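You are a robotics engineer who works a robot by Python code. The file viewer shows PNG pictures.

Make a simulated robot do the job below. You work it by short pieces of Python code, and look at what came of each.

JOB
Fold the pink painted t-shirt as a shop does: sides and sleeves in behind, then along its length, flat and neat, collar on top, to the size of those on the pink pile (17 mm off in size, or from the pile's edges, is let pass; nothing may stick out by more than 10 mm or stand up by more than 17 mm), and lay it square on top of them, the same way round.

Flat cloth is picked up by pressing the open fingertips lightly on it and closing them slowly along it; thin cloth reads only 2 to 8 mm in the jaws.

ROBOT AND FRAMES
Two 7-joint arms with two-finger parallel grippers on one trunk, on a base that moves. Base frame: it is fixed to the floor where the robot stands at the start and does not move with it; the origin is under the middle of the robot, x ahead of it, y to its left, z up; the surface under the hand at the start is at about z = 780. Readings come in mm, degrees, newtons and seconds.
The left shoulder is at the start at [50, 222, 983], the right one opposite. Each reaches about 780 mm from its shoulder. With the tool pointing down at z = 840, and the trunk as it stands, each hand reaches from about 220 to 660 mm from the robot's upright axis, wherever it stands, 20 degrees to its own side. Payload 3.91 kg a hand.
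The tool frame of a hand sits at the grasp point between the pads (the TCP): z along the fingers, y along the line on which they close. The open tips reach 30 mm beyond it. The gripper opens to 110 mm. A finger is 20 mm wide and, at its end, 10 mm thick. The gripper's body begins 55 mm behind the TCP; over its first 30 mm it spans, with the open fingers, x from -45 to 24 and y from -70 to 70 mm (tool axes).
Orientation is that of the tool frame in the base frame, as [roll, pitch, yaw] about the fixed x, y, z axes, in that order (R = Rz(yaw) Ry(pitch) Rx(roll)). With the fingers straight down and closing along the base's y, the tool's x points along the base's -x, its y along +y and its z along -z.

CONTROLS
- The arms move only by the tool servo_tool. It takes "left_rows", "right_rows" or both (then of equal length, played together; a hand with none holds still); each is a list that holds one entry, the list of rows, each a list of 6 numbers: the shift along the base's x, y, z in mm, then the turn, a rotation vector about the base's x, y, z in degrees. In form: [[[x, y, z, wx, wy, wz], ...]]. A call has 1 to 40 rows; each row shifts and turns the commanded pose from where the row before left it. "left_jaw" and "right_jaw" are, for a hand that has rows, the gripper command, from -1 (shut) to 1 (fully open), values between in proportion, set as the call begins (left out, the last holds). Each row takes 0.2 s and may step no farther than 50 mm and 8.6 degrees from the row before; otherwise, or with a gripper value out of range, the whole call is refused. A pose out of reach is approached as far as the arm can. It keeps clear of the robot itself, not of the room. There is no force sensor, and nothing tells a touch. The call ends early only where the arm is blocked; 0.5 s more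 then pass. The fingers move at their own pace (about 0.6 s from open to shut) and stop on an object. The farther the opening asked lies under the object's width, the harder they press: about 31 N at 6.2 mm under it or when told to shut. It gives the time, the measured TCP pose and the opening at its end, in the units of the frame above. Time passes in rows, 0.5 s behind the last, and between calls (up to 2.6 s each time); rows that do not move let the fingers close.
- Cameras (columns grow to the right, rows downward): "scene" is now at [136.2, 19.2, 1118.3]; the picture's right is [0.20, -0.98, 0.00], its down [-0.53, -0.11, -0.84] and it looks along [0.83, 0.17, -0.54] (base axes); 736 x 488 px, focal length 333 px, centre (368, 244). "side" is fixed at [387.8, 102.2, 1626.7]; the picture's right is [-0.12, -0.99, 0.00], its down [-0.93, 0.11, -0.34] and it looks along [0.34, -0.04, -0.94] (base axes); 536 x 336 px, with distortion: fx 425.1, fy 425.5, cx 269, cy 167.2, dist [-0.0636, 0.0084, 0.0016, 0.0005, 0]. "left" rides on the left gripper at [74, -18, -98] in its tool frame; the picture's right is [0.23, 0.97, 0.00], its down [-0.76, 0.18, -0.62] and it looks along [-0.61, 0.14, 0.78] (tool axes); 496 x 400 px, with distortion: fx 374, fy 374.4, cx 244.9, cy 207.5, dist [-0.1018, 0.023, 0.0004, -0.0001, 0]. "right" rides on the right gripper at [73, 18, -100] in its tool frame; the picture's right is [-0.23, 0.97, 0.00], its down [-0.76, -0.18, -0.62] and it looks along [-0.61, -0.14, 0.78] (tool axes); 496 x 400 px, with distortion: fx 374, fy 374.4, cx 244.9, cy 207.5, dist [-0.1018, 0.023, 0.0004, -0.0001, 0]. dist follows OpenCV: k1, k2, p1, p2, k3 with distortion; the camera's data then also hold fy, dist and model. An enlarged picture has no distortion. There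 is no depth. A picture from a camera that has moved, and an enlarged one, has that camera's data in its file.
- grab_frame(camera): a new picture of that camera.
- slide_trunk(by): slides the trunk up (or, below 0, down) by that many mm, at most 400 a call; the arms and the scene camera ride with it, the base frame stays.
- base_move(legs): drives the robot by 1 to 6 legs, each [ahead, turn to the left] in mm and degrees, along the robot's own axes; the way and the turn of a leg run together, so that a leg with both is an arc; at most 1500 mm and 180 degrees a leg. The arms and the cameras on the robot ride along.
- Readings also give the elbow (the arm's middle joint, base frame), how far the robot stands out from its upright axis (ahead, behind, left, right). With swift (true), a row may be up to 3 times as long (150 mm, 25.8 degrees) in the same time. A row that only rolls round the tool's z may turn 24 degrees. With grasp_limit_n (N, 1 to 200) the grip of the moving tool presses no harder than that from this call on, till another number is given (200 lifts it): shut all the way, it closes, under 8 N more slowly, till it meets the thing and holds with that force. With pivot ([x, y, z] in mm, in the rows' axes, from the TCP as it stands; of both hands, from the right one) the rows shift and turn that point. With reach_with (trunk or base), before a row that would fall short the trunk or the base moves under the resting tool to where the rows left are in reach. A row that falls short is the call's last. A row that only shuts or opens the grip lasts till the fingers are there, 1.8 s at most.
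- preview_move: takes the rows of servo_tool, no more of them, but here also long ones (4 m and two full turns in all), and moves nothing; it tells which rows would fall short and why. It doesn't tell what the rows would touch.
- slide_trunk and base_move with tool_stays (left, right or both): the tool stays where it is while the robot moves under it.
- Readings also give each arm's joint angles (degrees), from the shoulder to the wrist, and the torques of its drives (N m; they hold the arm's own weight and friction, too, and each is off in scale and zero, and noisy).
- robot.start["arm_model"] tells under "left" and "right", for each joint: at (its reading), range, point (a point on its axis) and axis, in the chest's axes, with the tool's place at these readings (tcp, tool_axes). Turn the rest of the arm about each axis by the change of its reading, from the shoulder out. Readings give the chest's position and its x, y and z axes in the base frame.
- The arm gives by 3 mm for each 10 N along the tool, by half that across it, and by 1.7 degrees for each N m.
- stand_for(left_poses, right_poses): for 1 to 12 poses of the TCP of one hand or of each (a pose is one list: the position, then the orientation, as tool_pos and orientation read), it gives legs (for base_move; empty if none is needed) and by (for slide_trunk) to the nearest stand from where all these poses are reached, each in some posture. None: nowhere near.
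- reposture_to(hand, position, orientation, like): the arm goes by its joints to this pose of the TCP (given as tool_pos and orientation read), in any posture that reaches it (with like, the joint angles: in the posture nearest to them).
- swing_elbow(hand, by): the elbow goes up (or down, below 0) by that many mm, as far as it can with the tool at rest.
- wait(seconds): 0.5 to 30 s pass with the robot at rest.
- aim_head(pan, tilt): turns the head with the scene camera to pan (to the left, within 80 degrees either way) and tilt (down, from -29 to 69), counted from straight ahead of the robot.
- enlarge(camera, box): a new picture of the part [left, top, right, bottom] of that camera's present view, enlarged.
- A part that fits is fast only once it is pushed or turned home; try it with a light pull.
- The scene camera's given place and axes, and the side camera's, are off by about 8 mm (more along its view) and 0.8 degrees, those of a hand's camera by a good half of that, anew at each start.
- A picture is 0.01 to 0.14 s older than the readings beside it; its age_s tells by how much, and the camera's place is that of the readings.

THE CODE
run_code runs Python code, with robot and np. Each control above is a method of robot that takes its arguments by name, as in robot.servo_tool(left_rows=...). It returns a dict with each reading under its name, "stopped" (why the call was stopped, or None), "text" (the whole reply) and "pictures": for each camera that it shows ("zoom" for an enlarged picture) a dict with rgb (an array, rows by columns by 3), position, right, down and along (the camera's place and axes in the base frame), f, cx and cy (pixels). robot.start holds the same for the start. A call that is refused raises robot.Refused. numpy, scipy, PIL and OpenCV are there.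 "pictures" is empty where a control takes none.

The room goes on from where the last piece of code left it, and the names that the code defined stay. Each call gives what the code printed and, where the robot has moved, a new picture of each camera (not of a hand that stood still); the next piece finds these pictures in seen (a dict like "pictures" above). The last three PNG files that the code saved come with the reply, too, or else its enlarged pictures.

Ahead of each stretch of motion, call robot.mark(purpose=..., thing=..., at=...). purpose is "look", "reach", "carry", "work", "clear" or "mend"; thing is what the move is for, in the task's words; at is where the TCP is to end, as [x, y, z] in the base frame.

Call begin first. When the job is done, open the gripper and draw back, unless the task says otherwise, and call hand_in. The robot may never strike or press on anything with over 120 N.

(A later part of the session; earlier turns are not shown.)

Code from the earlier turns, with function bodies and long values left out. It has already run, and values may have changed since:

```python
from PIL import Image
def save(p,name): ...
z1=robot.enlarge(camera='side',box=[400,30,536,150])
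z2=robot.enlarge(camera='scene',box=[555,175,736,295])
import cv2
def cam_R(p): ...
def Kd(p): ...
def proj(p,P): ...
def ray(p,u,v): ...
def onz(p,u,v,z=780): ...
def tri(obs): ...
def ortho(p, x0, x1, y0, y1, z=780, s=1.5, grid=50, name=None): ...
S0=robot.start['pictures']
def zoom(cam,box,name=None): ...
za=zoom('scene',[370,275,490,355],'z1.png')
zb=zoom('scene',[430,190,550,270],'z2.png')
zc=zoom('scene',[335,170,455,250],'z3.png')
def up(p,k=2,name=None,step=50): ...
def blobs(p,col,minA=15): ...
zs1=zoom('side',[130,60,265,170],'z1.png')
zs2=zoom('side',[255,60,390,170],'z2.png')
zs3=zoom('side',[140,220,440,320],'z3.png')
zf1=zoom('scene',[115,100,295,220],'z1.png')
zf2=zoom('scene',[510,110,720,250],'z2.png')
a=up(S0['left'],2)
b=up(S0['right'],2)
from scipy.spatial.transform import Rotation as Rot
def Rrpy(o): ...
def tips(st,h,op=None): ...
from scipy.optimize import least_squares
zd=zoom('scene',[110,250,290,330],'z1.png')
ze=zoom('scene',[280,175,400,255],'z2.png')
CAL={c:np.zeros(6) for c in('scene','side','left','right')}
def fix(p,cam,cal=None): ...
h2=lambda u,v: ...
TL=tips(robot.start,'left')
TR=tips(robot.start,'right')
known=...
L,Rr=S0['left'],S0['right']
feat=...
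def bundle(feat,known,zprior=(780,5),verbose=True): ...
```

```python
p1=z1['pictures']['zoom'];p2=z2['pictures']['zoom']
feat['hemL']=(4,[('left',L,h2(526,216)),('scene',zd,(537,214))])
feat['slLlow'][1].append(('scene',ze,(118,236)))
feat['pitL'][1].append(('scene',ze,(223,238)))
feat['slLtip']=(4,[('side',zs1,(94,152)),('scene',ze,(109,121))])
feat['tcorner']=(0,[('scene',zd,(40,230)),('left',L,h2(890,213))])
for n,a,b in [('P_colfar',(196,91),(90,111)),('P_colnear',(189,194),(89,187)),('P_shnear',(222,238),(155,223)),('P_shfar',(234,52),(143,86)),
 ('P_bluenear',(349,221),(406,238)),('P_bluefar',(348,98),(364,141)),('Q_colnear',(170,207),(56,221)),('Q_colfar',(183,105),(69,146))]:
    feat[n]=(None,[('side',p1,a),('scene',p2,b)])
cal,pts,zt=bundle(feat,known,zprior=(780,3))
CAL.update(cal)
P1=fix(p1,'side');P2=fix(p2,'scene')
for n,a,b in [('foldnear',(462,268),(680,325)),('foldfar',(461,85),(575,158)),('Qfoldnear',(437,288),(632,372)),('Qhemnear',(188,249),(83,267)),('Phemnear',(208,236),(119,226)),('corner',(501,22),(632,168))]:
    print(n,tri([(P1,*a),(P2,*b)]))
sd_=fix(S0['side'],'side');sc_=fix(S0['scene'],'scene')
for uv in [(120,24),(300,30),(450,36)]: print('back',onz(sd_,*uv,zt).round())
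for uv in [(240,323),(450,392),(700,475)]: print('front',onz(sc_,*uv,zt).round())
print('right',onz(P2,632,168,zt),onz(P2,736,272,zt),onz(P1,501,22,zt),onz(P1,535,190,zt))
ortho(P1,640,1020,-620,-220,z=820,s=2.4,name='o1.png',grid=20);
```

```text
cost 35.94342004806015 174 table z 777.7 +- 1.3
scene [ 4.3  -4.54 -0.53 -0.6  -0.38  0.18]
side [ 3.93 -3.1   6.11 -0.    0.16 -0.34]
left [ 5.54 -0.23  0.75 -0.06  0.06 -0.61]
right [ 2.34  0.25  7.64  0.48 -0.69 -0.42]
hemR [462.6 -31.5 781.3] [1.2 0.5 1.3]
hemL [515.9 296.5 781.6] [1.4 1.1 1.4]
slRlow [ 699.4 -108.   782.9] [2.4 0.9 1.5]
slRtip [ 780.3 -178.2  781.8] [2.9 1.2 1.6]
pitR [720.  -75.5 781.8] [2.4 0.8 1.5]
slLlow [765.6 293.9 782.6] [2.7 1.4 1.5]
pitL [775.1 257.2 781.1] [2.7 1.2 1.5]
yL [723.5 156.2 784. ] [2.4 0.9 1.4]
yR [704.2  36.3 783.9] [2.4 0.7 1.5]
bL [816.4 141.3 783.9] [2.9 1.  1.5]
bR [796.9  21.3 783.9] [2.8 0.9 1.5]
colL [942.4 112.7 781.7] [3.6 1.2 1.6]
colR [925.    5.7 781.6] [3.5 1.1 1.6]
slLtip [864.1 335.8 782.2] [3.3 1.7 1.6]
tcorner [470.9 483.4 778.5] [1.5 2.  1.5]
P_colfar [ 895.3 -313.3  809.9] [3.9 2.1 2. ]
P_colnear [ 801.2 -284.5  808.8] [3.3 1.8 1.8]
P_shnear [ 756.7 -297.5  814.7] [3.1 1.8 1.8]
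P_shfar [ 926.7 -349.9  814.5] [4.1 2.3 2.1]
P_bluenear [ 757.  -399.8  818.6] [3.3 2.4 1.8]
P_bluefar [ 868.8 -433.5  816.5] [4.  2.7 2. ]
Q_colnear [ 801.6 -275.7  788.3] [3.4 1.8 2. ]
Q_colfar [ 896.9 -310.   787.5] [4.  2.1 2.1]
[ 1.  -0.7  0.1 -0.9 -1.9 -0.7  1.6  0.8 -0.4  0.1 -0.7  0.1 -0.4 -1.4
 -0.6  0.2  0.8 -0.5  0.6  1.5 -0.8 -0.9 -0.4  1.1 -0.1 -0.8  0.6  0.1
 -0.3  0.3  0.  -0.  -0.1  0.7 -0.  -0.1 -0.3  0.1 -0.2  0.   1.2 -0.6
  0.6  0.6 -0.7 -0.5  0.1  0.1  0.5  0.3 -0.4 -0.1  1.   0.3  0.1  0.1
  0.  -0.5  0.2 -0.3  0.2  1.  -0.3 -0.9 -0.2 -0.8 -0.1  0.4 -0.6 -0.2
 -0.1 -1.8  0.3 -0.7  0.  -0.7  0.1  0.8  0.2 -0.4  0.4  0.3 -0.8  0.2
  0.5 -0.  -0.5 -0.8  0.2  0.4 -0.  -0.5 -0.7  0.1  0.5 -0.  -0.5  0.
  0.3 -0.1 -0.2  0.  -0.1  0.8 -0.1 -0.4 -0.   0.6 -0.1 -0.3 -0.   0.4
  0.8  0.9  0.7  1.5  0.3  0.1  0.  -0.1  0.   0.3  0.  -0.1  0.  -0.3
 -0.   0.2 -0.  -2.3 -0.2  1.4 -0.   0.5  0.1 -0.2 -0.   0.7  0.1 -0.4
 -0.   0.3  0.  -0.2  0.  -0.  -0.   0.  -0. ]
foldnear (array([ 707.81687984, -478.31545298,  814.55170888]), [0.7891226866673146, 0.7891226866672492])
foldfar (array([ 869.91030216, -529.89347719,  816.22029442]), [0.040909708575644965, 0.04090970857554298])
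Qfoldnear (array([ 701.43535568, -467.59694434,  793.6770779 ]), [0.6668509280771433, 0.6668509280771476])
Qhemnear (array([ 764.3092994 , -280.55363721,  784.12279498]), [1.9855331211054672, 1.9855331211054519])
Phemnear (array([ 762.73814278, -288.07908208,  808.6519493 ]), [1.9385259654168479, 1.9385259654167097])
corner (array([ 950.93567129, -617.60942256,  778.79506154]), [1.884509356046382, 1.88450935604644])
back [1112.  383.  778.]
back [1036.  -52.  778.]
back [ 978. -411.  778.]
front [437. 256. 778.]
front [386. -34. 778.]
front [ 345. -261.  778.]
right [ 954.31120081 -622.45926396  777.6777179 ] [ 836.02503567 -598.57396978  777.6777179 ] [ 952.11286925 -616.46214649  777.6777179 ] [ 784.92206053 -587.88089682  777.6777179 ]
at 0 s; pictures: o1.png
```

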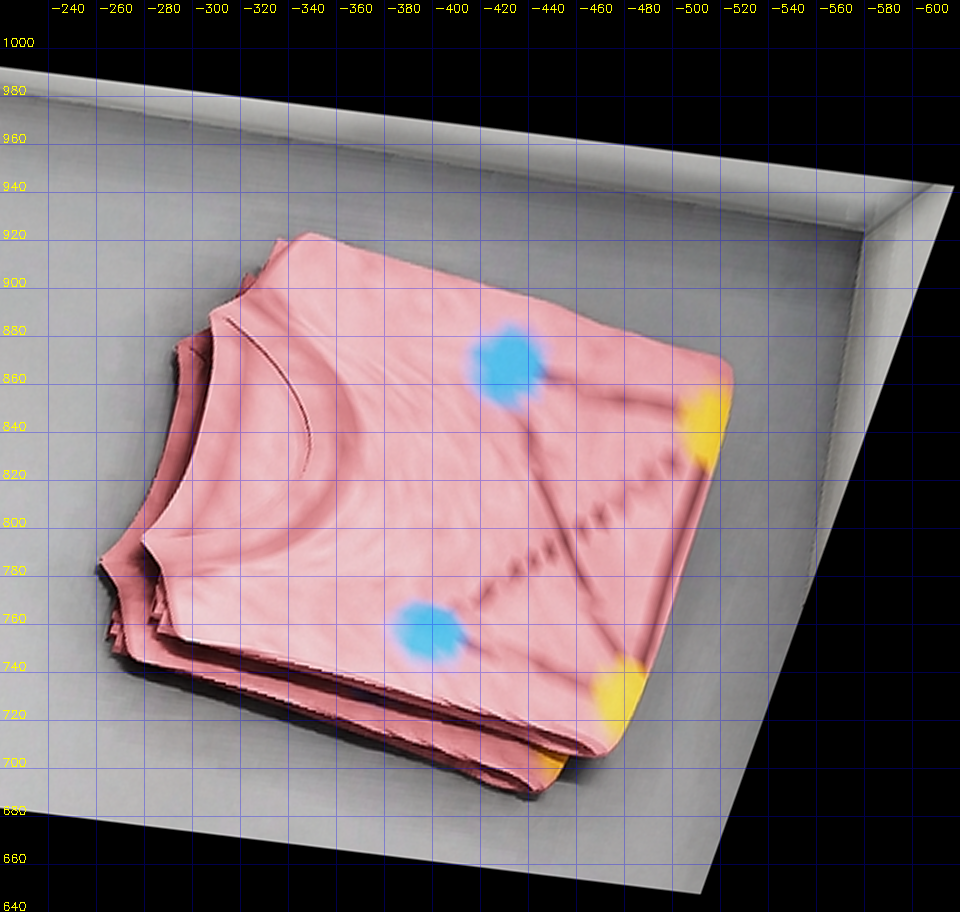

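```python
TH=np.radians(-9.2);E1=np.array([np.cos(TH),np.sin(TH),0]);E2=np.array([-np.sin(TH),np.cos(TH),0]);EZ=np.array([0,0,1.])
RT=np.stack([E1,E2,EZ],1)
def W(u,v,z): return RT@np.array([u,v,z],float)
def T(p): return RT.T@np.asarray(p,float)
for n in pts: print(n,T(pts[n]).round(1))
R0=np.diag([-1.,1,-1])
def Rz(a): return Rot.from_euler('z',a,degrees=True).as_matrix()
def Ry(a): return Rot.from_euler('y',a,degrees=True).as_matrix()
def Rx(a): return Rot.from_euler('x',a,degrees=True).as_matrix()
def ori(yaw=0,fwd=0,side=0):
    # in table frame: fwd>0 fingers point to +u(after yaw); side>0 fingers point to +v(after yaw)
    return RT@Rz(yaw)@Rx(side)@Ry(-fwd)@R0
def rpy(R): return list(Rot.from_matrix(R).as_euler('xyz',degrees=True))
def pose6(p,R): return [float(a) for a in list(p)+rpy(R)]
print(ori(0,20,0)[:,2],ori(0,0,20)[:,2])
for u in (780,880,950,1000):
    r=robot.stand_for(right_poses=[pose6(W(u,121,812),ori())])
    print(u,r.get('text'))
r=robot.stand_for(right_poses=[pose6(W(877,121,812),ori())],left_poses=[pose6(W(476,121,812),ori())]);print(r)
```

```text
hemR [461.7  42.8 781.3]
hemL [461.9 375.2 781.6]
slRlow [707.7   5.2 782.9]
slRtip [798.7 -51.2 781.8]
pitR [722.8  40.6 781.8]
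slLlow [708.7 412.6 782.6]
pitL [724.  377.8 781.1]
yL [689.2 269.9 784. ]
yR [689.4 148.4 783.9]
bL [783.3 270.  783.9]
bR [783.2 148.4 783.9]
colL [912.2 261.9 781.7]
colR [912.2 153.5 781.6]
slLtip [799.3 469.6 782.2]
tcorner [387.6 552.5 778.5]
P_colfar [ 933.9 -166.1  809.9]
P_colnear [ 836.4 -152.7  808.8]
P_shnear [ 794.5 -172.7  814.7]
P_shfar [ 970.7 -197.2  814.5]
P_bluenear [ 811.2 -273.6  818.6]
P_bluefar [ 927.  -289.1  816.5]
Q_colnear [ 835.4 -143.9  788.3]
Q_colfar [ 934.9 -162.7  787.5]
[ 0.33762049 -0.05468259 -0.93969262] [ 0.05468259  0.33762049 -0.93969262]
780 legs: [[0.0, 33.7], [270.4, 0.0], [0.0, -18.7]]
by: 0.0
880 legs: [[0.0, 14.0], [309.2, 0.0], [0.0, 16.0]]
by: -100.0
950 legs: [[0.0, 14.0], [309.2, 0.0], [0.0, 46.0]]
by: -100.0
1000 legs: [[0.0, 14.0], [309.2, 0.0], [0.0, 46.0]]
by: -100.0
{'stopped': None, 'text': 'legs: [[0.0, -18.4], [237.2, 0.0], [0.0, 78.4]]\nby: -100.0', 'legs': [[0.0, -18.4], [237.2, 0.0], [0.0, 78.4]], 'by': -100.0, 'pictures': {}}
at 0 s; pictures: scene, side
```

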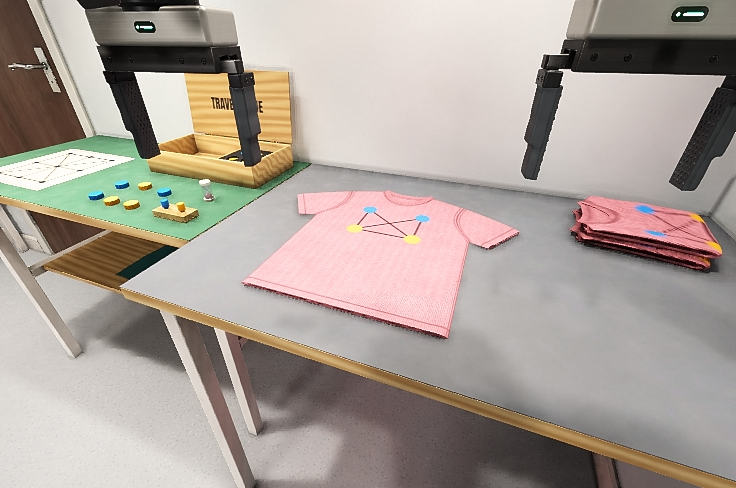

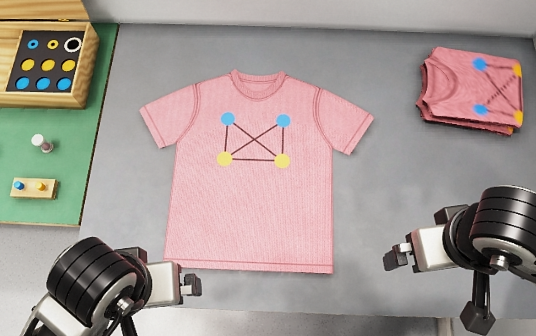

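```python
robot.mark(purpose='look',thing='room for the base at the table',at=[446,-132,1047])
r=robot.aim_head(pan=-9,tilt=69)
print(r['text'])
st=r
```

```text
t: 1.4
left_tool_pos: [445.4, 256.6, 1040.2]
left_orientation: [180.0, 0.1, -179.9]
left_opening: 110.0
left_joint angles: [121.4, 44.6, -89.1, 82.3, -69.5, 115.2, -137.4]
left_joint torques: [11.57, -2.5, 4.97, -2.59, 0.17, -0.09, 0.05]
left_elbow: [243.0, 417.0, 1101.0]
right_tool_pos: [446.2, -132.1, 1046.9]
right_orientation: [-179.9, -0.1, 179.9]
right_opening: 110.0
right_joint angles: [116.6, 27.1, -80.4, 78.3, -69.3, 115.2, -122.1]
right_joint torques: [10.46, -1.24, 4.71, -1.48, 0.0, 0.0, -0.01]
right_elbow: [294.0, -340.0, 1108.0]
trunk travel left (down, up): [-225.0, 257.0]
robot x, y, heading: [0.4, 0.2, 0.0]
stands out: [490.0, 290.0, 480.0, 410.0]
chest position: [-0.0, -0.0, 983.0]
chest axes: [[1.0, 0.0, 0.0], [0.0, 1.0, 0.0], [0.0, 0.0, 1.0]]
head pan, tilt: [-9.0, 68.8]
at 1 s; pictures: scene, side
```

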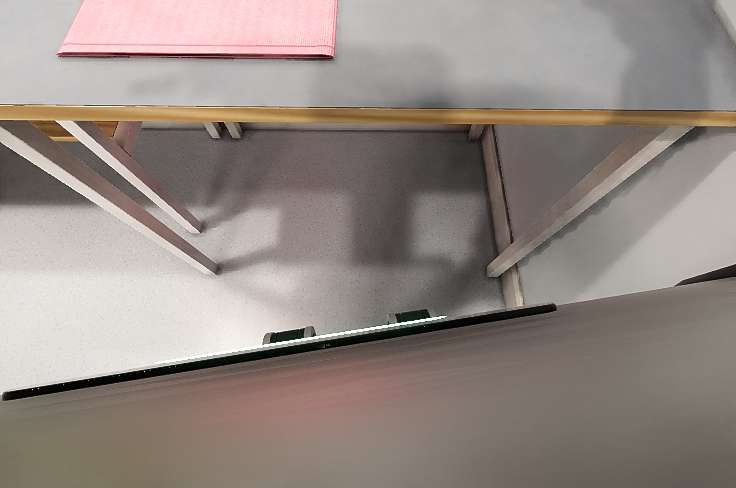

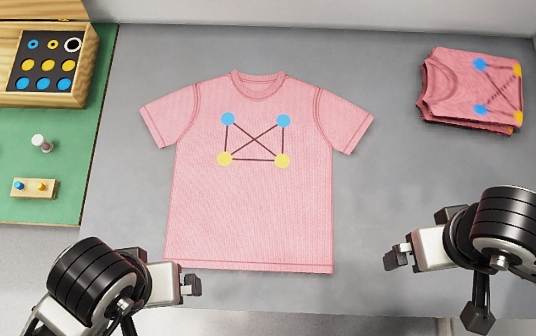

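```python
sc=fix(seen['scene'],'scene');print(sc['position'],sc['along'])
for n,uv in [('legL',(213,274)),('legG',(197,233)),('legR',(490,277)),('wall',(503,300)),('wall2',(480,140)),('back',(350,130))]:
    print(n,T(onz(sc,*uv,0)).round())
for z in (100,200,300):
    print(z,[onz(sc,*uv,z).round() for uv in [(263,333),(313,326),(390,314),(436,309)]])
for z in (850,900,950,1000,1050):
    print(z,[onz(sc,*uv,z).round() for uv in [(3,395),(555,305)]])
print([T(onz(sc,*uv,778)).round() for uv in [(0,105),(368,108),(735,112),(712,5),(735,45)]])
print([T(onz(sc,*uv,782)).round() for uv in [(56,55),(334,58)]])
zz=zoom('scene',[230,280,470,400],'z1.png')
```

```text
[ 102.21941351  -14.27335314 1069.03020216] [ 0.36564155 -0.06453417 -0.9285158 ]
legL [419. 511.   0.]
legG [568. 593.   0.]
legR [ 415. -411.    0.]
wall [ 338. -443.    0.]
wall2 [ 978. -446.    0.]
back [1022.   70.    0.]
100 [array([262., 254., 100.]), array([259., 112., 100.]), array([ 259., -111.,  100.]), array([ 252., -246.,  100.])]
200 [array([245., 226., 200.]), array([243.,  99., 200.]), array([ 243., -101.,  200.]), array([ 237., -222.,  200.])]
300 [array([229., 198., 300.]), array([227.,  86., 300.]), array([226., -91., 300.]), array([ 221., -198.,  300.])]
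850 [array([126., 200., 850.]), array([ 127., -145.,  850.])]
900 [array([121., 151., 900.]), array([ 121., -115.,  900.])]
950 [array([115., 102., 950.]), array([115., -85., 950.])]
1000 [array([ 110.,   53., 1000.]), array([ 110.,  -56., 1000.])]
1050 [array([ 104.,    4., 1050.]), array([ 104.,  -26., 1050.])]
[array([384., 413., 778.]), array([384.,   1., 778.]), array([ 383., -414.,  778.]), array([ 567., -457.,  778.]), array([ 491., -457.,  778.])]
[array([457., 373., 782.]), array([457.,  42., 782.])]
at 1 s; pictures: z1.png
```

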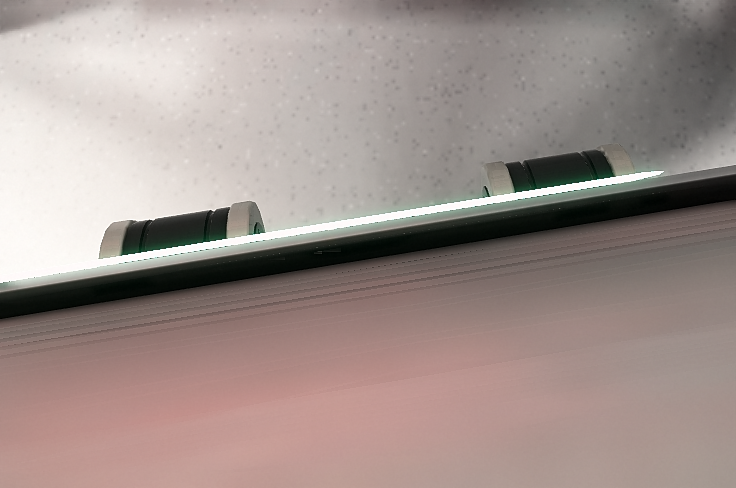

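```python
from scipy.spatial.transform import Slerp
from scipy.interpolate import PchipInterpolator
AM=robot.start['arm_model']
def fk(h,q):
    m=AM[h];R=np.eye(3);t=np.zeros(3);P=[]
    for i in range(7):
        p=np.array(m['point'][i]);a=np.array(m['axis'][i]);a=a/np.linalg.norm(a)
        P.append(R@p+t)
        Ri=Rot.from_rotvec(a*np.radians(q[i]-m['at'][i])).as_matrix()
        t=R@(p-Ri@p)+t;R=R@Ri
    return R@np.array(m['tcp'])+t,R@np.array(m['tool_axes']).T,np.array(P)
def ik(h,p,R,q0):
    rg=np.array(AM[h]['range']);q0=np.clip(q0,rg[:,0]+.01,rg[:,1]-.01)
    def f(q):
        a,b,P=fk(h,q)
        return np.concatenate([a-p,3*np.degrees(Rot.from_matrix(b@R.T).as_rotvec()),0.02*(q-q0)])
    s=least_squares(f,q0,bounds=(rg[:,0],rg[:,1]))
    return s.x,np.linalg.norm(s.fun[:6])
def cur(h,s=None):
    s=s or st
    return np.array(s[h+'_tool_pos'],float),Rrpy(s[h+'_orientation'])
def rows_of(start,poses):
    out=[];p,R=start
    for q,Q in poses:
        out.append([float(x) for x in list(q-p)+list(np.degrees(Rot.from_matrix(Q@R.T).as_rotvec()))]);p,R=q,Q
    return out
def tip(u,v,z,R):   # TCP pose from the fingertip's place in the table frame
    return (W(u,v,z)-R[:,2]*30,R)
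def emulate(stand,pose,dz=0):
    # pose seen from the stand (u,v,heading in the table frame) -> same relative pose from where the robot is now
    x,y,hd=st['robot x, y, heading'];A=RT@Rz(stand[2]);B=Rz(hd)
    return (B@A.T@(pose[0]-W(stand[0],stand[1],dz))+np.array([x,y,0]),B@A.T@pose[1])
def prev(Ls,Rs,stand=None,dz=0):
    if stand is not None:
        Ls=[emulate(stand,p,dz) for p in Ls];Rs=[emulate(stand,p,dz) for p in Rs]
    kw={}
    if Ls: kw['left_rows']=[rows_of(cur('left'),Ls)]
    if Rs: kw['right_rows']=[rows_of(cur('right'),Rs)]
    r=robot.preview_move(**kw);return r
def ab(beta): # beta: direction hem->collar, ccw from +u ; b points to the trailing (right/far) side
    a=np.array([np.cos(np.radians(beta)),np.sin(np.radians(beta))]);return a,np.array([a[1],-a[0]])
def flip_plan(beta,c,lean=25):
    a,b=ab(beta);c=np.array(c,float)
    Lp=[tip(877,117,850,ori(0,12)),tip(877,117,780,ori(0,12)),tip(877,117,980,ori(0,12))]
    Rp=[tip(476,117,850,ori()),tip(476,117,780,ori()),tip(476,117,980,ori())]
    for d,z,sl in ((350,1140,-35),(175,960,-30),(0,790,-lean)):
        Lp.append(tip(*(c+190*a+(d-90)*b),z,ori(beta,0,sl)));Rp.append(tip(*(c-211*a+(d-90)*b),z,ori(beta,0,sl)))
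    return Lp,Rp
for beta,c,stand,dz in [(45,(680,100),(205,200,-28),0),(45,(680,100),(205,200,-28),100),(35,(680,110),(205,200,-28),100),(45,(700,90),(205,200,-28),150)]:
    Lp,Rp=flip_plan(beta,c)
    print(beta,c,stand,dz);print(prev(Lp,Rp,stand,dz)['text'])
for u in (1100,1200,1400): print(u,robot.stand_for(right_poses=[pose6(W(u,121,812),ori())])['text'])
```

```text
45 (680, 100) (205, 200, -28) 0
left hand would fall short: row 4, 5 (row 4: the arm is stretched; short by 193.0 mm and 53.0 degrees; another posture of the arm reaches the last pose; with reach_with the robot looks for a place from which the rows are in reach)
right hand would fall short: row 3, 4, 5 (row 3: the arm would meet the robot's body; short by 79.0 mm and 0.0 degrees; another posture of the arm reaches the last pose; with reach_with the robot looks for a place from which the rows are in reach)
45 (680, 100) (205, 200, -28) 100
left hand would fall short: row 4, 5 (row 4: the arm is stretched; short by 134.0 mm and 36.0 degrees; another posture of the arm reaches the last pose; with reach_with the robot looks for a place from which the rows are in reach)
right hand would fall short: row 4, 5 (row 4: joint 7 at its end (1 is at the shoulder); short by 168.0 mm and 22.0 degrees; another posture of the arm reaches the last pose; with reach_with the robot looks for a place from which the rows are in reach)
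35 (680, 110) (205, 200, -28) 100
left hand would fall short: row 4, 5 (row 4: joint 4 at its end (1 is at the shoulder); short by 151.0 mm and 34.0 degrees; another posture of the arm reaches the last pose; with reach_with the robot looks for a place from which the rows are in reach)
right hand would fall short: row 4, 5 (row 4: joint 7 at its end (1 is at the shoulder); short by 110.0 mm and 14.0 degrees; another posture of the arm reaches the last pose; with reach_with the robot looks for a place from which the rows are in reach)
45 (700, 90) (205, 200, -28) 150
left hand would fall short: row 4, 5 (row 4: joint 4 at its end (1 is at the shoulder); short by 136.0 mm and 34.0 degrees; another posture of the arm reaches the last pose; with reach_with the robot looks for a place from which the rows are in reach)
right hand would fall short: row 4, 5 (row 4: joint 7 at its end (1 is at the shoulder); short by 169.0 mm and 21.0 degrees; another posture of the arm reaches the last pose; with reach_with the robot looks for a place from which the rows are in reach)
1100 legs: None
by: None
1200 legs: None
by: None
1400 legs: None
by: None
at 1 s; pictures: scene, side
```

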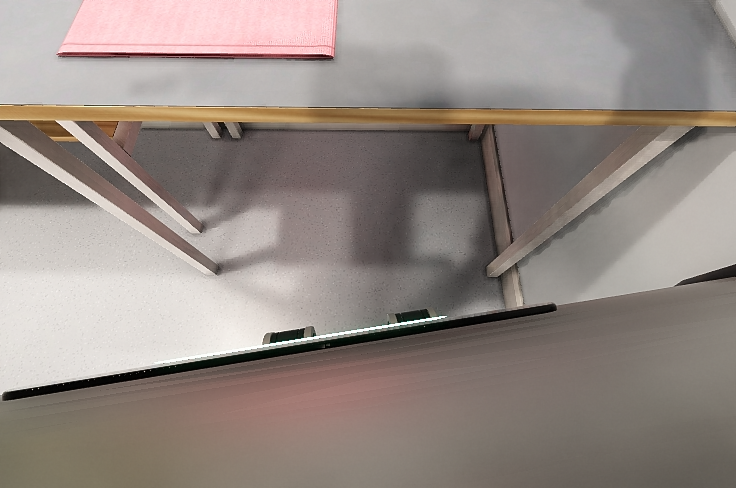

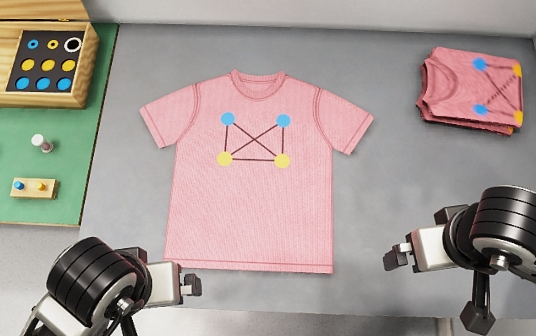

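```python
import time
print(robot.stand_for(left_poses=[pose6([-200,1500,812],ori())])['text'])
def flip_plan(beta,c,lean=15,top=50,ftilt=12):
    a,b=ab(beta);c=np.array(c,float)
    Lp=[tip(700,200,950,ori(0,6)),tip(877,117,850,ori(0,ftilt)),tip(877,117,780,ori(0,ftilt)),tip(877,117,980,ori(0,ftilt,-10))]
    Rp=[tip(500,50,950,ori(-100)),tip(476,117,850,ori(-180)),tip(476,117,780,ori(-180)),tip(476,117,980,ori(0,0,-10)@Rz(180))]
    for d,z,sl in ((350,1130,-top),(175,960,-35),(0,790,-lean)):
        Lp.append(tip(*(c+190*a+(d-90)*b),z,ori(beta,0,sl)));Rp.append(tip(*(c-211*a+(d-90)*b),z,ori(beta,0,sl)@Rz(180)))
    return Lp,Rp
for beta,c,stand,dz in [(45,(625,70),(175,200,-28),100),(45,(625,70),(175,200,-28),150),(45,(625,70),(175,200,-35),150),(35,(635,70),(175,200,-35),150),(55,(610,70),(175,200,-28),150),(45,(625,70),(175,200,-35),200)]:
    Lp,Rp=flip_plan(beta,c);t0=time.time()
    print(beta,c,stand,dz);print(prev(Lp,Rp,stand,dz)['text'],time.time()-t0)
```

```text
legs: [[0.0, -79.7], [-838.5, 0.0], [0.0, 79.7]]
by: 0.0
45 (625, 70) (175, 200, -28) 100
every row is in reach 0.5535824298858643
45 (625, 70) (175, 200, -28) 150
every row is in reach 0.5420322418212891
45 (625, 70) (175, 200, -35) 150
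every row is in reach 0.6084902286529541
35 (635, 70) (175, 200, -35) 150
every row is in reach 0.6111903190612793
55 (610, 70) (175, 200, -28) 150
every row is in reach 0.5536909103393555
45 (625, 70) (175, 200, -35) 200
every row is in reach 0.5903518199920654
at 1 s; pictures: scene, side
```

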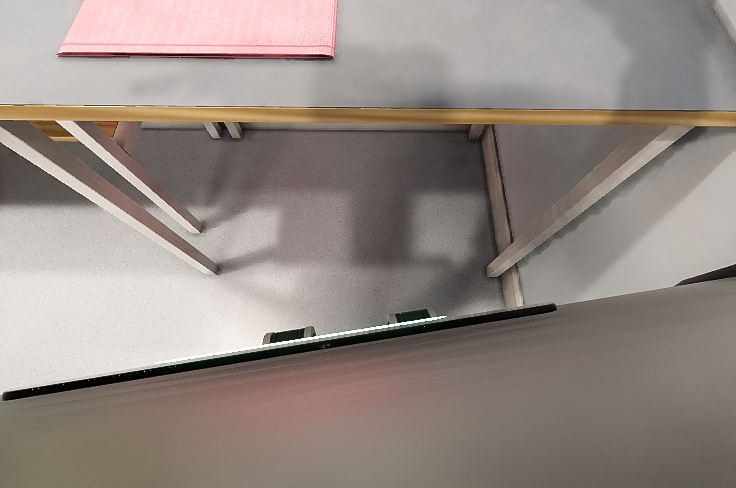

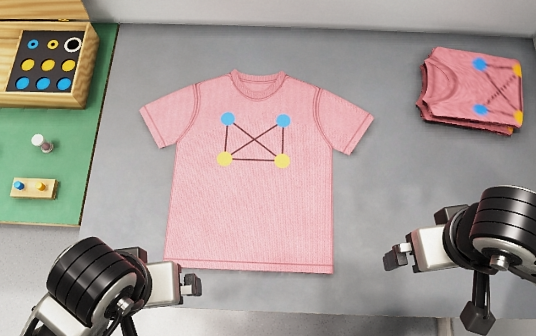

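```python
def side2(beta,c):
    a,b=ab(beta);c=np.array(c,float)
    Lp=[tip(*(c+90*a),900,ori(beta)),tip(*(c+90*a+230*b),780,ori(beta,0,-10)),tip(*(c+90*a+90*b),920,ori(beta,0,-20)),tip(*(c+90*a-45*b),795,ori(beta,0,-35))]
    Rp=[tip(*(c-211*a),900,ori(beta-90)),tip(*(c-211*a+155*b),780,ori(beta)@Rz(180)),tip(*(c-211*a+90*b),850,ori(beta,0,-20)@Rz(180)),tip(*(c-211*a+25*b),795,ori(beta,0,-35)@Rz(180))]
    return Lp,Rp
def length(beta,c,out=15,t0=10,t1=35):
    a,b=ab(beta);c=np.array(c,float);Lp=[];Rp=[]
    for s,z,f in ((185,780,t0),(0,980,20),(-195,805,t1)):
        Lp.append(tip(*(c+s*a-75*b),z,ori(beta,f,-out)));Rp.append(tip(*(c+s*a+75*b),z,ori(beta,f,out)))
    return Lp,Rp
def place(out=15):
    g=-97;a,b=ab(g);c=np.array([872,-268.]);Lp=[];Rp=[]
    for s,z,f in ((110,1030,60),(0,930,55),(-85,835,45)):
        Lp.append(tip(*(c+s*a-75*b),z,ori(g,f,0)));Rp.append(tip(*(c+s*a+75*b),z,ori(g,f,out*2)))
    return Lp,Rp
for beta,c in [(45,(625,70)),(35,(635,70))]:
    print('side2',prev(*side2(beta,c),(175,200,-35),120)['text'])
    for stand in [(175,200,-20),(175,-40,20),(130,-40,20)]:
        print('length',stand,prev(*length(beta,c),stand,120)['text'])
for stand in [(250,-40,-45),(250,0,-45),(250,50,-50),(250,-40,-60)]:
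    print('place',stand,prev(*place(),stand,120)['text'])
```

```text
side2 left hand would fall short: row 2 (row 2: the arm is stretched; short by 25.0 mm and 1.0 degrees; another posture of the arm reaches the last pose; with reach_with the robot looks for a place from which the rows are in reach)
length (175, 200, -20) left hand would fall short: row 3 (row 3: joint 2, 6 at its end (1 is at the shoulder); short by 21.0 mm and 1.0 degrees; no clear posture reaches the last pose from here; it does with the tool turned by [-12.0, -4.0, -9.0] degrees about the base axes; with reach_with the robot looks for a place from which the rows are in reach)
right hand would fall short: row 1, 2, 3 (row 1: joint 7 at its end (1 is at the shoulder); short by 195.0 mm and 26.0 degrees; another posture of the arm reaches the last pose; with reach_with the robot looks for a place from which the rows are in reach)
length (175, -40, 20) right hand would fall short: row 1, 2 (row 1: joint 7 at its end (1 is at the shoulder); short by 77.0 mm and 5.0 degrees; another posture of the arm reaches the last pose; with reach_with the robot looks for a place from which the rows are in reach)
length (130, -40, 20) right hand would fall short: row 1, 2 (row 1: joint 7 at its end (1 is at the shoulder); short by 127.0 mm and 9.0 degrees; another posture of the arm reaches the last pose; with reach_with the robot looks for a place from which the rows are in reach)
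side2 left hand would fall short: row 2 (row 2: the arm is stretched; short by 46.0 mm and 2.0 degrees; another posture of the arm reaches the last pose; with reach_with the robot looks for a place from which the rows are in reach)
length (175, 200, -20) right hand would fall short: row 1, 2, 3 (row 1: joint 7 at its end (1 is at the shoulder); short by 187.0 mm and 22.0 degrees; another posture of the arm reaches the last pose; with reach_with the robot looks for a place from which the rows are in reach)
length (175, -40, 20) right hand would fall short: row 1, 3 (row 1: joint 7 at its end (1 is at the shoulder); short by 52.0 mm and 3.0 degrees; the last pose is in reach with the trunk moved by 50.0 mm; with reach_with the robot looks for a place from which the rows are in reach)
length (130, -40, 20) left hand would fall short: row 1 (row 1: the arm is stretched; short by 13.0 mm and 1.0 degrees; another posture of the arm reaches the last pose; with reach_with the robot looks for a place from which the rows are in reach)
right hand would fall short: row 1, 2 (row 1: joint 7 at its end (1 is at the shoulder); short by 108.0 mm and 6.0 degrees; another posture of the arm reaches the last pose; with reach_with the robot looks for a place from which the rows are in reach)
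place (250, -40, -45) left hand would fall short: row 1, 2, 3 (row 1: joint 7 at its end (1 is at the shoulder); short by 152.0 mm and 40.0 degrees; another posture of the arm reaches the last pose; with reach_with the robot looks for a place from which the rows are in reach)
right hand would fall short: row 1, 2, 3 (row 1: joint 2 at its end (1 is at the shoulder); short by 68.0 mm and 18.0 degrees; no clear posture reaches the last pose from here; with reach_with the robot looks for a place from which the rows are in reach)
place (250, 0, -45) left hand would fall short: row 1, 2, 3 (row 1: joint 7 at its end (1 is at the shoulder); short by 166.0 mm and 40.0 degrees; another posture of the arm reaches the last pose; with reach_with the robot looks for a place from which the rows are in reach)
right hand would fall short: row 1, 2, 3 (row 1: joint 2 at its end (1 is at the shoulder); short by 57.0 mm and 15.0 degrees; no clear posture reaches the last pose from here; with reach_with the robot looks for a place from which the rows are in reach)
place (250, 50, -50) left hand would fall short: row 1, 2, 3 (row 1: joint 7 at its end (1 is at the shoulder); short by 175.0 mm and 39.0 degrees; another posture of the arm reaches the last pose; with reach_with the robot looks for a place from which the rows are in reach)
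right hand would fall short: row 1, 2, 3 (row 1: joint 2 at its end (1 is at the shoulder); short by 74.0 mm and 18.0 degrees; no clear posture reaches the last pose from here; with reach_with the robot looks for a place from which the rows are in reach)
place (250, -40, -60) left hand would fall short: row 1, 2, 3 (row 1: joint 7 at its end (1 is at the shoulder); short by 138.0 mm and 35.0 degrees; another posture of the arm reaches the last pose; with reach_with the robot looks for a place from which the rows are in reach)
right hand would fall short: row 1, 2, 3 (row 1: the arm would meet the robot's body; short by 157.0 mm and 28.0 degrees; no clear posture reaches the last pose from here; with reach_with the robot looks for a place from which the rows are in reach)
at 1 s; pictures: scene, side
```

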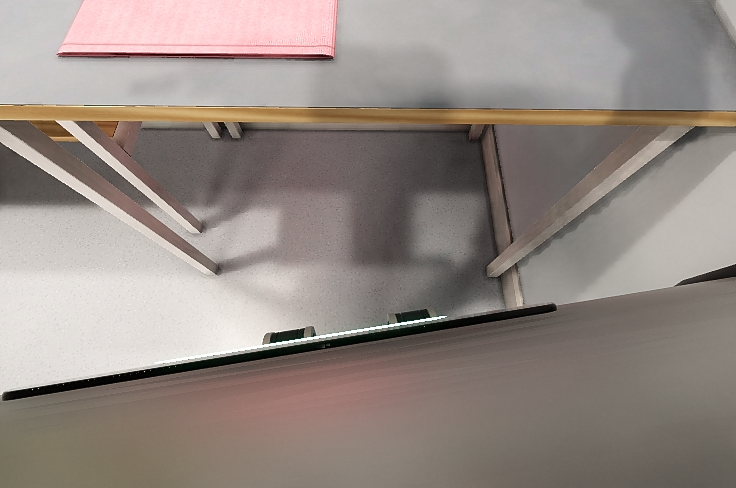

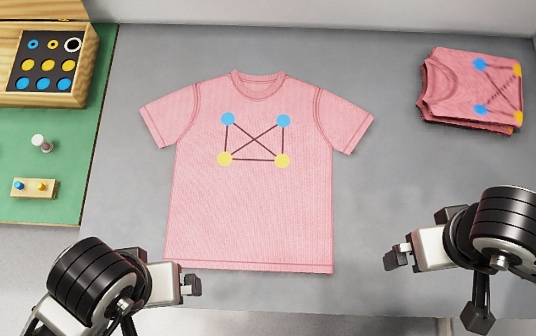

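```python
def short(r):
    import re
    t=r['text']
    return 'OK' if t.startswith('every') else ' | '.join(re.sub(r'; (another|no clear|the last pose|with reach).*','',l) for l in t.split('\n'))
F=Rz(180)
# pick + lift
Lp=[tip(500,300,950,ori(100)),tip(476,301,850,ori()@F),tip(476,301,780,ori()@F),tip(476,301,930,ori(0,0,10)@F),tip(560,400,1130,ori(-30,0,35)@F)]
Rp=[tip(700,150,950,ori(0,6)),tip(877,301,850,ori(0,12)),tip(877,301,780,ori(0,12)),tip(877,301,930,ori(0,12,10)),tip(907,200,1130,ori(-30,0,35))]
for stand in [(215,130,31),(230,130,35),(240,120,35)]:
  for dz in (100,150): print('pick',stand,dz,short(prev(Lp,Rp,stand,dz)))
def lay(cu,cv,lean=25,top=45):
    Lp=[tip(600,300,1050,ori(90))];Rp=[tip(600,-100,1050,ori(-90))]
    for d,z,sl in ((350,1130,top),(175,960,35),(0,790,lean)):
        Lp.append(tip(cu-90+d,cv+211,z,ori(-90,0,sl)@F));Rp.append(tip(cu-90+d,cv-190,z,ori(-90,0,sl)))
    return Lp,Rp
def side2(cu,cv):
    Lp=[tip(cu,cv+211,900,ori(90)),tip(cu+155,cv+211,780,ori(90)),tip(cu+90,cv+211,850,ori(-90,0,20)@F),tip(cu+25,cv+211,795,ori(-90,0,35)@F)]
    Rp=[tip(cu,cv-90,900,ori(-90)),tip(cu+230,cv-90,780,ori(-90)),tip(cu+90,cv-90,920,ori(-90,0,20)),tip(cu-45,cv-90,795,ori(-90,0,35))]
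    return Lp,Rp
for stand in [(215,130,-5),(170,105,-5),(150,90,-5),(130,80,0)]:
    print('lay',stand,short(prev(*lay(570,20),stand,120)));print('side2',short(prev(*side2(570,20),stand,120)))
```

```text
pick (215, 130, 31) 100 OK
pick (215, 130, 31) 150 OK
pick (230, 130, 35) 100 left hand would fall short: row 5 (row 5: the arm would meet the robot's body; short by 155.0 mm and 26.0 degrees
pick (230, 130, 35) 150 OK
pick (240, 120, 35) 100 left hand would fall short: row 5 (row 5: the arm would meet the robot's body; short by 152.0 mm and 26.0 degrees
pick (240, 120, 35) 150 OK
lay (215, 130, -5) left hand would fall short: row 4 (row 4: joint 4 at its end (1 is at the shoulder); short by 133.0 mm and 5.0 degrees | right hand would fall short: row 4 (row 4: joint 4 at its end (1 is at the shoulder); short by 96.0 mm and 4.0 degrees
side2 right hand would fall short: row 4 (row 4: joint 4 at its end (1 is at the shoulder); short by 47.0 mm and 4.0 degrees
lay (170, 105, -5) left hand would fall short: row 4 (row 4: joint 4 at its end (1 is at the shoulder); short by 60.0 mm and 2.0 degrees
side2 right hand would fall short: row 2 (row 2: the arm is stretched; short by 25.0 mm and 0.0 degrees
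lay (150, 90, -5) left hand would fall short: row 4 (row 4: joint 4 at its end (1 is at the shoulder); short by 12.0 mm and 0.0 degrees
side2 right hand would fall short: row 2 (row 2: the arm is stretched; short by 48.0 mm and 0.0 degrees
lay (130, 80, 0) OK
side2 right hand would fall short: row 2 (row 2: the arm is stretched; short by 48.0 mm and 0.0 degrees
at 1 s; pictures: scene, side
```

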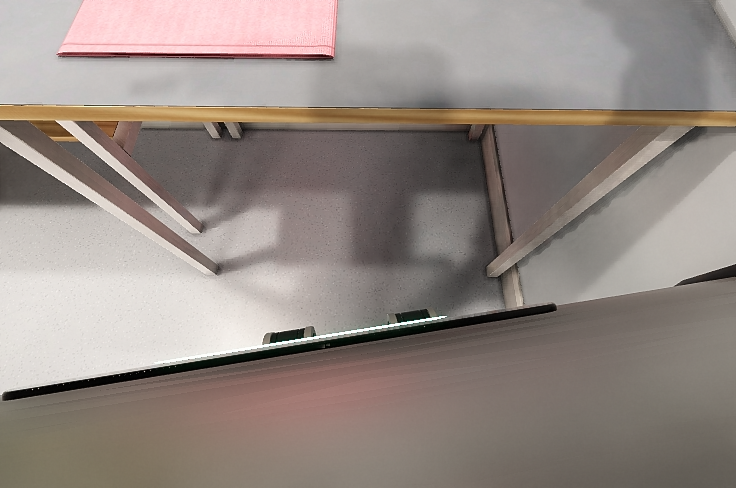

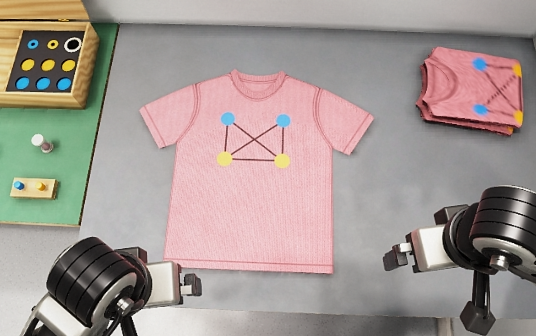

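```python
def oz(yaw,fu=0,fv=0):
    # fingers point down, leaning to +u by fu and to +v by fv (table frame); yaw about the fingers
    z=np.array([np.tan(np.radians(fu)),np.tan(np.radians(fv)),-1.]);z/=np.linalg.norm(z)
    ax=np.cross([0,0,-1.],z);s=np.linalg.norm(ax)
    Q=np.eye(3) if s<1e-9 else Rot.from_rotvec(ax/s*np.arcsin(s)).as_matrix()
    return RT@Q@Rz(yaw)@R0
def l4(yl,yr,part,cu=570,cv=20):
    Lp=[tip(cu+75,cv+150,950,oz(yl/2))];Rp=[tip(cu-75,cv-150,950,oz(yr/2))]
    seq=[(-190,780,0),(0,980,-10)] if part==0 else [(0,980,-10),(200,805,-25)]
    for s,z,f in seq:
        Lp.append(tip(cu+75,cv+s,z,oz(yl,-10,f)));Rp.append(tip(cu-75,cv+s,z,oz(yr,15,f)))
    return Lp,Rp
for yl,yr in [(90,-90),(170,-170),(0,0)]:
    for stand in [(150,90,-35),(150,150,-35)]: print(yl,yr,'start',stand,short(prev(*l4(yl,yr,0),stand,120)))
    for stand in [(150,90,0),(100,130,0),(70,150,-10),(70,200,-20)]: print(yl,yr,'end',stand,short(prev(*l4(yl,yr,1),stand,120)))
```

```text
90 -90 start (150, 90, -35) OK
90 -90 start (150, 150, -35) left hand would fall short: row 2 (row 2: the arm is stretched; short by 25.0 mm and 3.0 degrees
90 -90 end (150, 90, 0) right hand would fall short: row 3 (row 3: joint 2, 6 at its end (1 is at the shoulder); short by 19.0 mm and 1.0 degrees
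90 -90 end (100, 130, 0) left hand would fall short: row 2, 3 (row 2: joint 2 at its end (1 is at the shoulder); short by 54.0 mm and 17.0 degrees
90 -90 end (70, 150, -10) left hand would fall short: row 2 (row 2: the arm is stretched; short by 48.0 mm and 15.0 degrees | right hand would fall short: row 3 (row 3: joint 2 at its end (1 is at the shoulder); short by 26.0 mm and 1.0 degrees
90 -90 end (70, 200, -20) left hand would fall short: row 2 (row 2: the arm is stretched; short by 22.0 mm and 7.0 degrees | right hand would fall short: row 3 (row 3: joint 2 at its end (1 is at the shoulder); short by 33.0 mm and 2.0 degrees
170 -170 start (150, 90, -35) OK
170 -170 start (150, 150, -35) left hand would fall short: row 2 (row 2: the arm is stretched; short by 26.0 mm and 6.0 degrees
170 -170 end (150, 90, 0) right hand would fall short: row 3 (row 3: joint 2, 6 at its end (1 is at the shoulder); short by 19.0 mm and 1.0 degrees
170 -170 end (100, 130, 0) left hand would fall short: row 2, 3 (row 2: joint 2 at its end (1 is at the shoulder); short by 61.0 mm and 35.0 degrees
170 -170 end (70, 150, -10) left hand would fall short: row 2 (row 2: joint 4 at its end (1 is at the shoulder); short by 54.0 mm and 31.0 degrees | right hand would fall short: row 3 (row 3: joint 2 at its end (1 is at the shoulder); short by 26.0 mm and 1.0 degrees
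170 -170 end (70, 200, -20) left hand would fall short: row 2 (row 2: the arm is stretched; short by 26.0 mm and 15.0 degrees | right hand would fall short: row 3 (row 3: joint 2 at its end (1 is at the shoulder); short by 33.0 mm and 2.0 degrees
0 0 start (150, 90, -35) OK
0 0 start (150, 150, -35) left hand would fall short: row 2 (row 2: the arm is stretched; short by 24.0 mm and 1.0 degrees
0 0 end (150, 90, 0) right hand would fall short: row 3 (row 3: joint 2, 6 at its end (1 is at the shoulder); short by 19.0 mm and 1.0 degrees
0 0 end (100, 130, 0) left hand would fall short: row 2, 3 (row 2: joint 2 at its end (1 is at the shoulder); short by 48.0 mm and 5.0 degrees
0 0 end (70, 150, -10) left hand would fall short: row 2 (row 2: the arm is stretched; short by 42.0 mm and 4.0 degrees | right hand would fall short: row 3 (row 3: joint 2 at its end (1 is at the shoulder); short by 26.0 mm and 1.0 degrees
0 0 end (70, 200, -20) left hand would fall short: row 2 (row 2: the arm is stretched; short by 20.0 mm and 2.0 degrees | right hand would fall short: row 3 (row 3: joint 2 at its end (1 is at the shoulder); short by 33.0 mm and 2.0 degrees
at 1 s; pictures: scene, side
```

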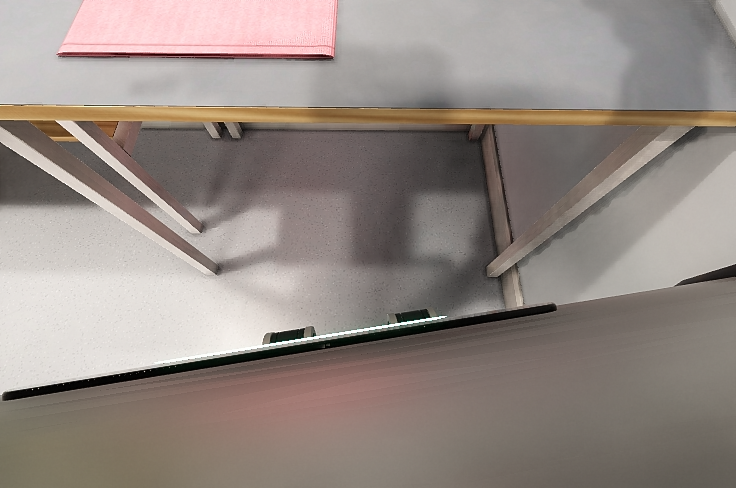

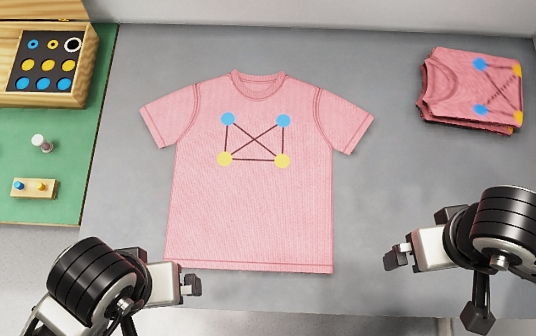

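```python
CMD={}
def sync():
    for h in('left','right'): CMD[h]=cur(h)
def stand_now():
    x,y,hd=st['robot x, y, heading'];p=T([x,y,0]);return np.array([p[0],p[1],hd+9.2])
def tipT(h,s=None):
    p,R=cur(h,s);return T(p+R[:,2]*30)
def rep():
    print('t',st['t'],'stopped',st['stopped'],'stand',stand_now().round(1),'chest z',st['chest position'][2])
    for h in('left','right'):
        e=cur(h)[0]-CMD[h][0] if h in CMD else np.zeros(3)
        print(h,'tip',tipT(h).round(1),'err',T(e).round(1),'open',st[h+'_opening'],'q',st[h+'_joint angles'],'elbow',T(st[h+'_elbow']).round())
robot.mark(purpose='reach',thing='pink painted t-shirt',at=list(W(476,301,810)))
st=robot.aim_head(pan=-10,tilt=46)
st=robot.slide_trunk(by=130)
st=robot.base_move(legs=[[0,21.8],[251,0]])
sync();rep()
```

```text
t 8.1 stopped None stand [215.5 129.7  31.3] chest z 1113.3
left tip [ 462.   580.8 1140.1] err [0. 0. 0.] open 110.0 q [121.4, 44.6, -89.1, 82.3, -69.6, 115.1, -137.4] elbow [ 205.  613. 1231.]
right tip [ 664.4  248.2 1146.5] err [0. 0. 0.] open 110.0 q [116.4, 27.2, -80.2, 78.5, -69.5, 115.3, -122.0] elbow [ 642.   -9. 1238.]
at 8 s; pictures: scene, right, left, side
```

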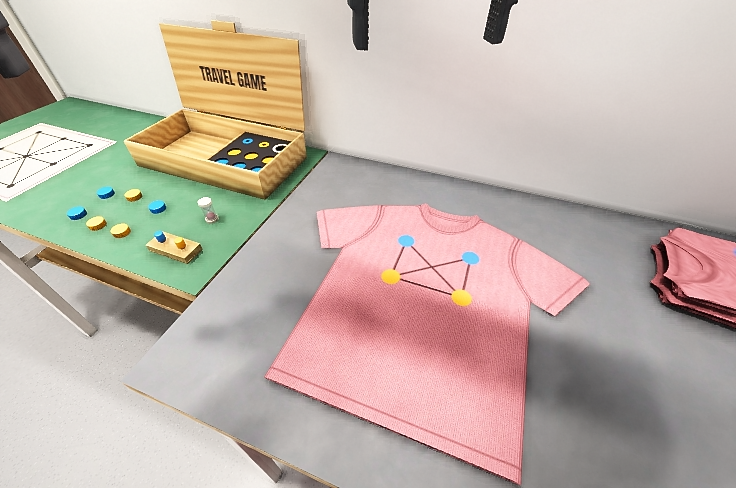

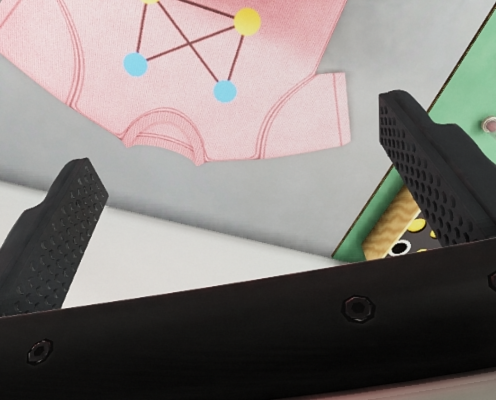

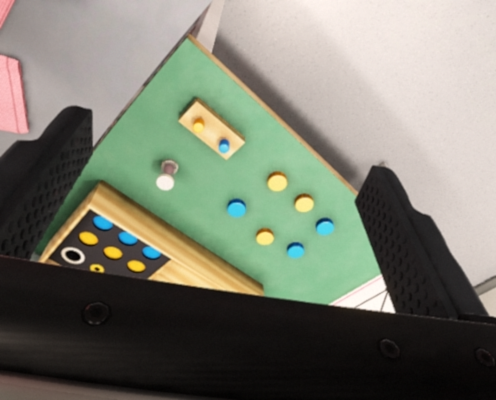

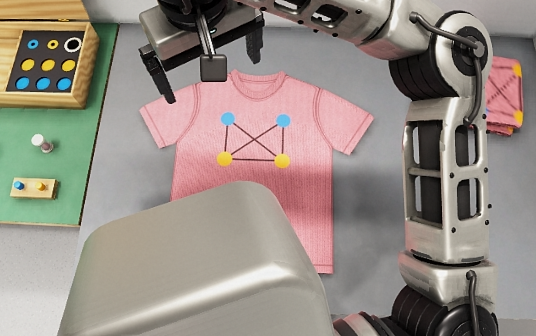

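```python
S1={k:dict(v) for k,v in seen.items()}
for c in ('scene','right'):
    p=fix(S1[c],c)
    print(c,{n:proj(p,pts[n]).round(1).tolist() for n in ('bL','bR','yL','yR','hemR','hemL','slLtip','slLlow','colL','colR','slRtip','tcorner')})
    print(blobs(S1[c],'blue',40),blobs(S1[c],'yellow',40))
zg=zoom('scene',[240,330,560,488],'z1.png')
zh=zoom('scene',[300,180,600,330],'z2.png')
zi=zoom('right',[100,0,370,190],'z3.png')
print(blobs(zh,'blue',100),blobs(zh,'yellow',100),blobs(zi,'blue',100),blobs(zi,'yellow',100))
```

```text
scene {'bL': [406.4, 240.5], 'bR': [470.8, 257.8], 'yL': [391.0, 276.3], 'yR': [461.8, 297.4], 'hemR': [521.3, 484.9], 'hemL': [264.5, 377.2], 'slLtip': [316.6, 211.5], 'slLlow': [321.7, 247.5], 'colL': [426.8, 203.1], 'colR': [477.7, 215.1], 'slRtip': [590.2, 284.0], 'tcorner': [121.2, 382.0]}
[(np.float64(103.36), np.float64(190.43), 140), (np.float64(155.27), np.float64(205.13), 165), (np.float64(74.43), np.float64(210.58), 158), (np.float64(157.48), np.float64(233.52), 64), (np.float64(405.69), np.float64(240.47), 157), (np.float64(470.09), np.float64(257.71), 179)] [(np.float64(227.55), np.float64(68.38), 7711), (np.float64(282.01), np.float64(80.14), 362), (np.float64(211.92), np.float64(144.49), 4995), (np.float64(233.88), np.float64(152.0), 50), (np.float64(250.73), np.float64(155.94), 52), (np.float64(131.69), np.float64(192.85), 102), (np.float64(94.56), np.float64(220.92), 135), (np.float64(118.52), np.float64(228.36), 143), (np.float64(25.77), np.float64(235.25), 224), (np.float64(173.35), np.float64(245.0), 622), (np.float64(127.43), np.float64(273.31), 622), (np.float64(390.28), np.float64(275.97), 237), (np.float64(461.33), np.float64(297.17), 277)]
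right {'bL': [225.7, 91.0], 'bR': [135.8, 64.3], 'yL': [247.8, 20.7], 'yR': [148.7, -11.7], 'hemR': [-10000.0, -10000.0], 'hemL': [421.9, -169.7], 'slLtip': [351.7, 141.1], 'slLlow': [345.5, 71.9], 'colL': [197.0, 165.7], 'colR': [126.8, 147.3], 'slRtip': [-19.1, 32.6], 'tcorner': [620.0, -188.9]}
[(np.float64(134.95), np.float64(64.11), 455), (np.float64(224.5), np.float64(90.89), 415)] [(np.float64(149.55), np.float64(1.14), 49), (np.float64(246.9), np.float64(21.07), 616), (np.float64(401.67), np.float64(232.86), 464)]
[(np.float64(260.41), np.float64(209.04), 885), (np.float64(418.04), np.float64(251.26), 1029)] [(np.float64(222.31), np.float64(296.79), 1361), (np.float64(395.72), np.float64(349.01), 1566)] [(np.float64(69.23), np.float64(136.88), 1529), (np.float64(230.7), np.float64(188.0), 1308)] [(np.float64(92.3), np.float64(9.31), 872), (np.float64(270.33), np.float64(59.09), 2051)]
at 8 s; pictures: z1.png, z2.png, z3.png
```

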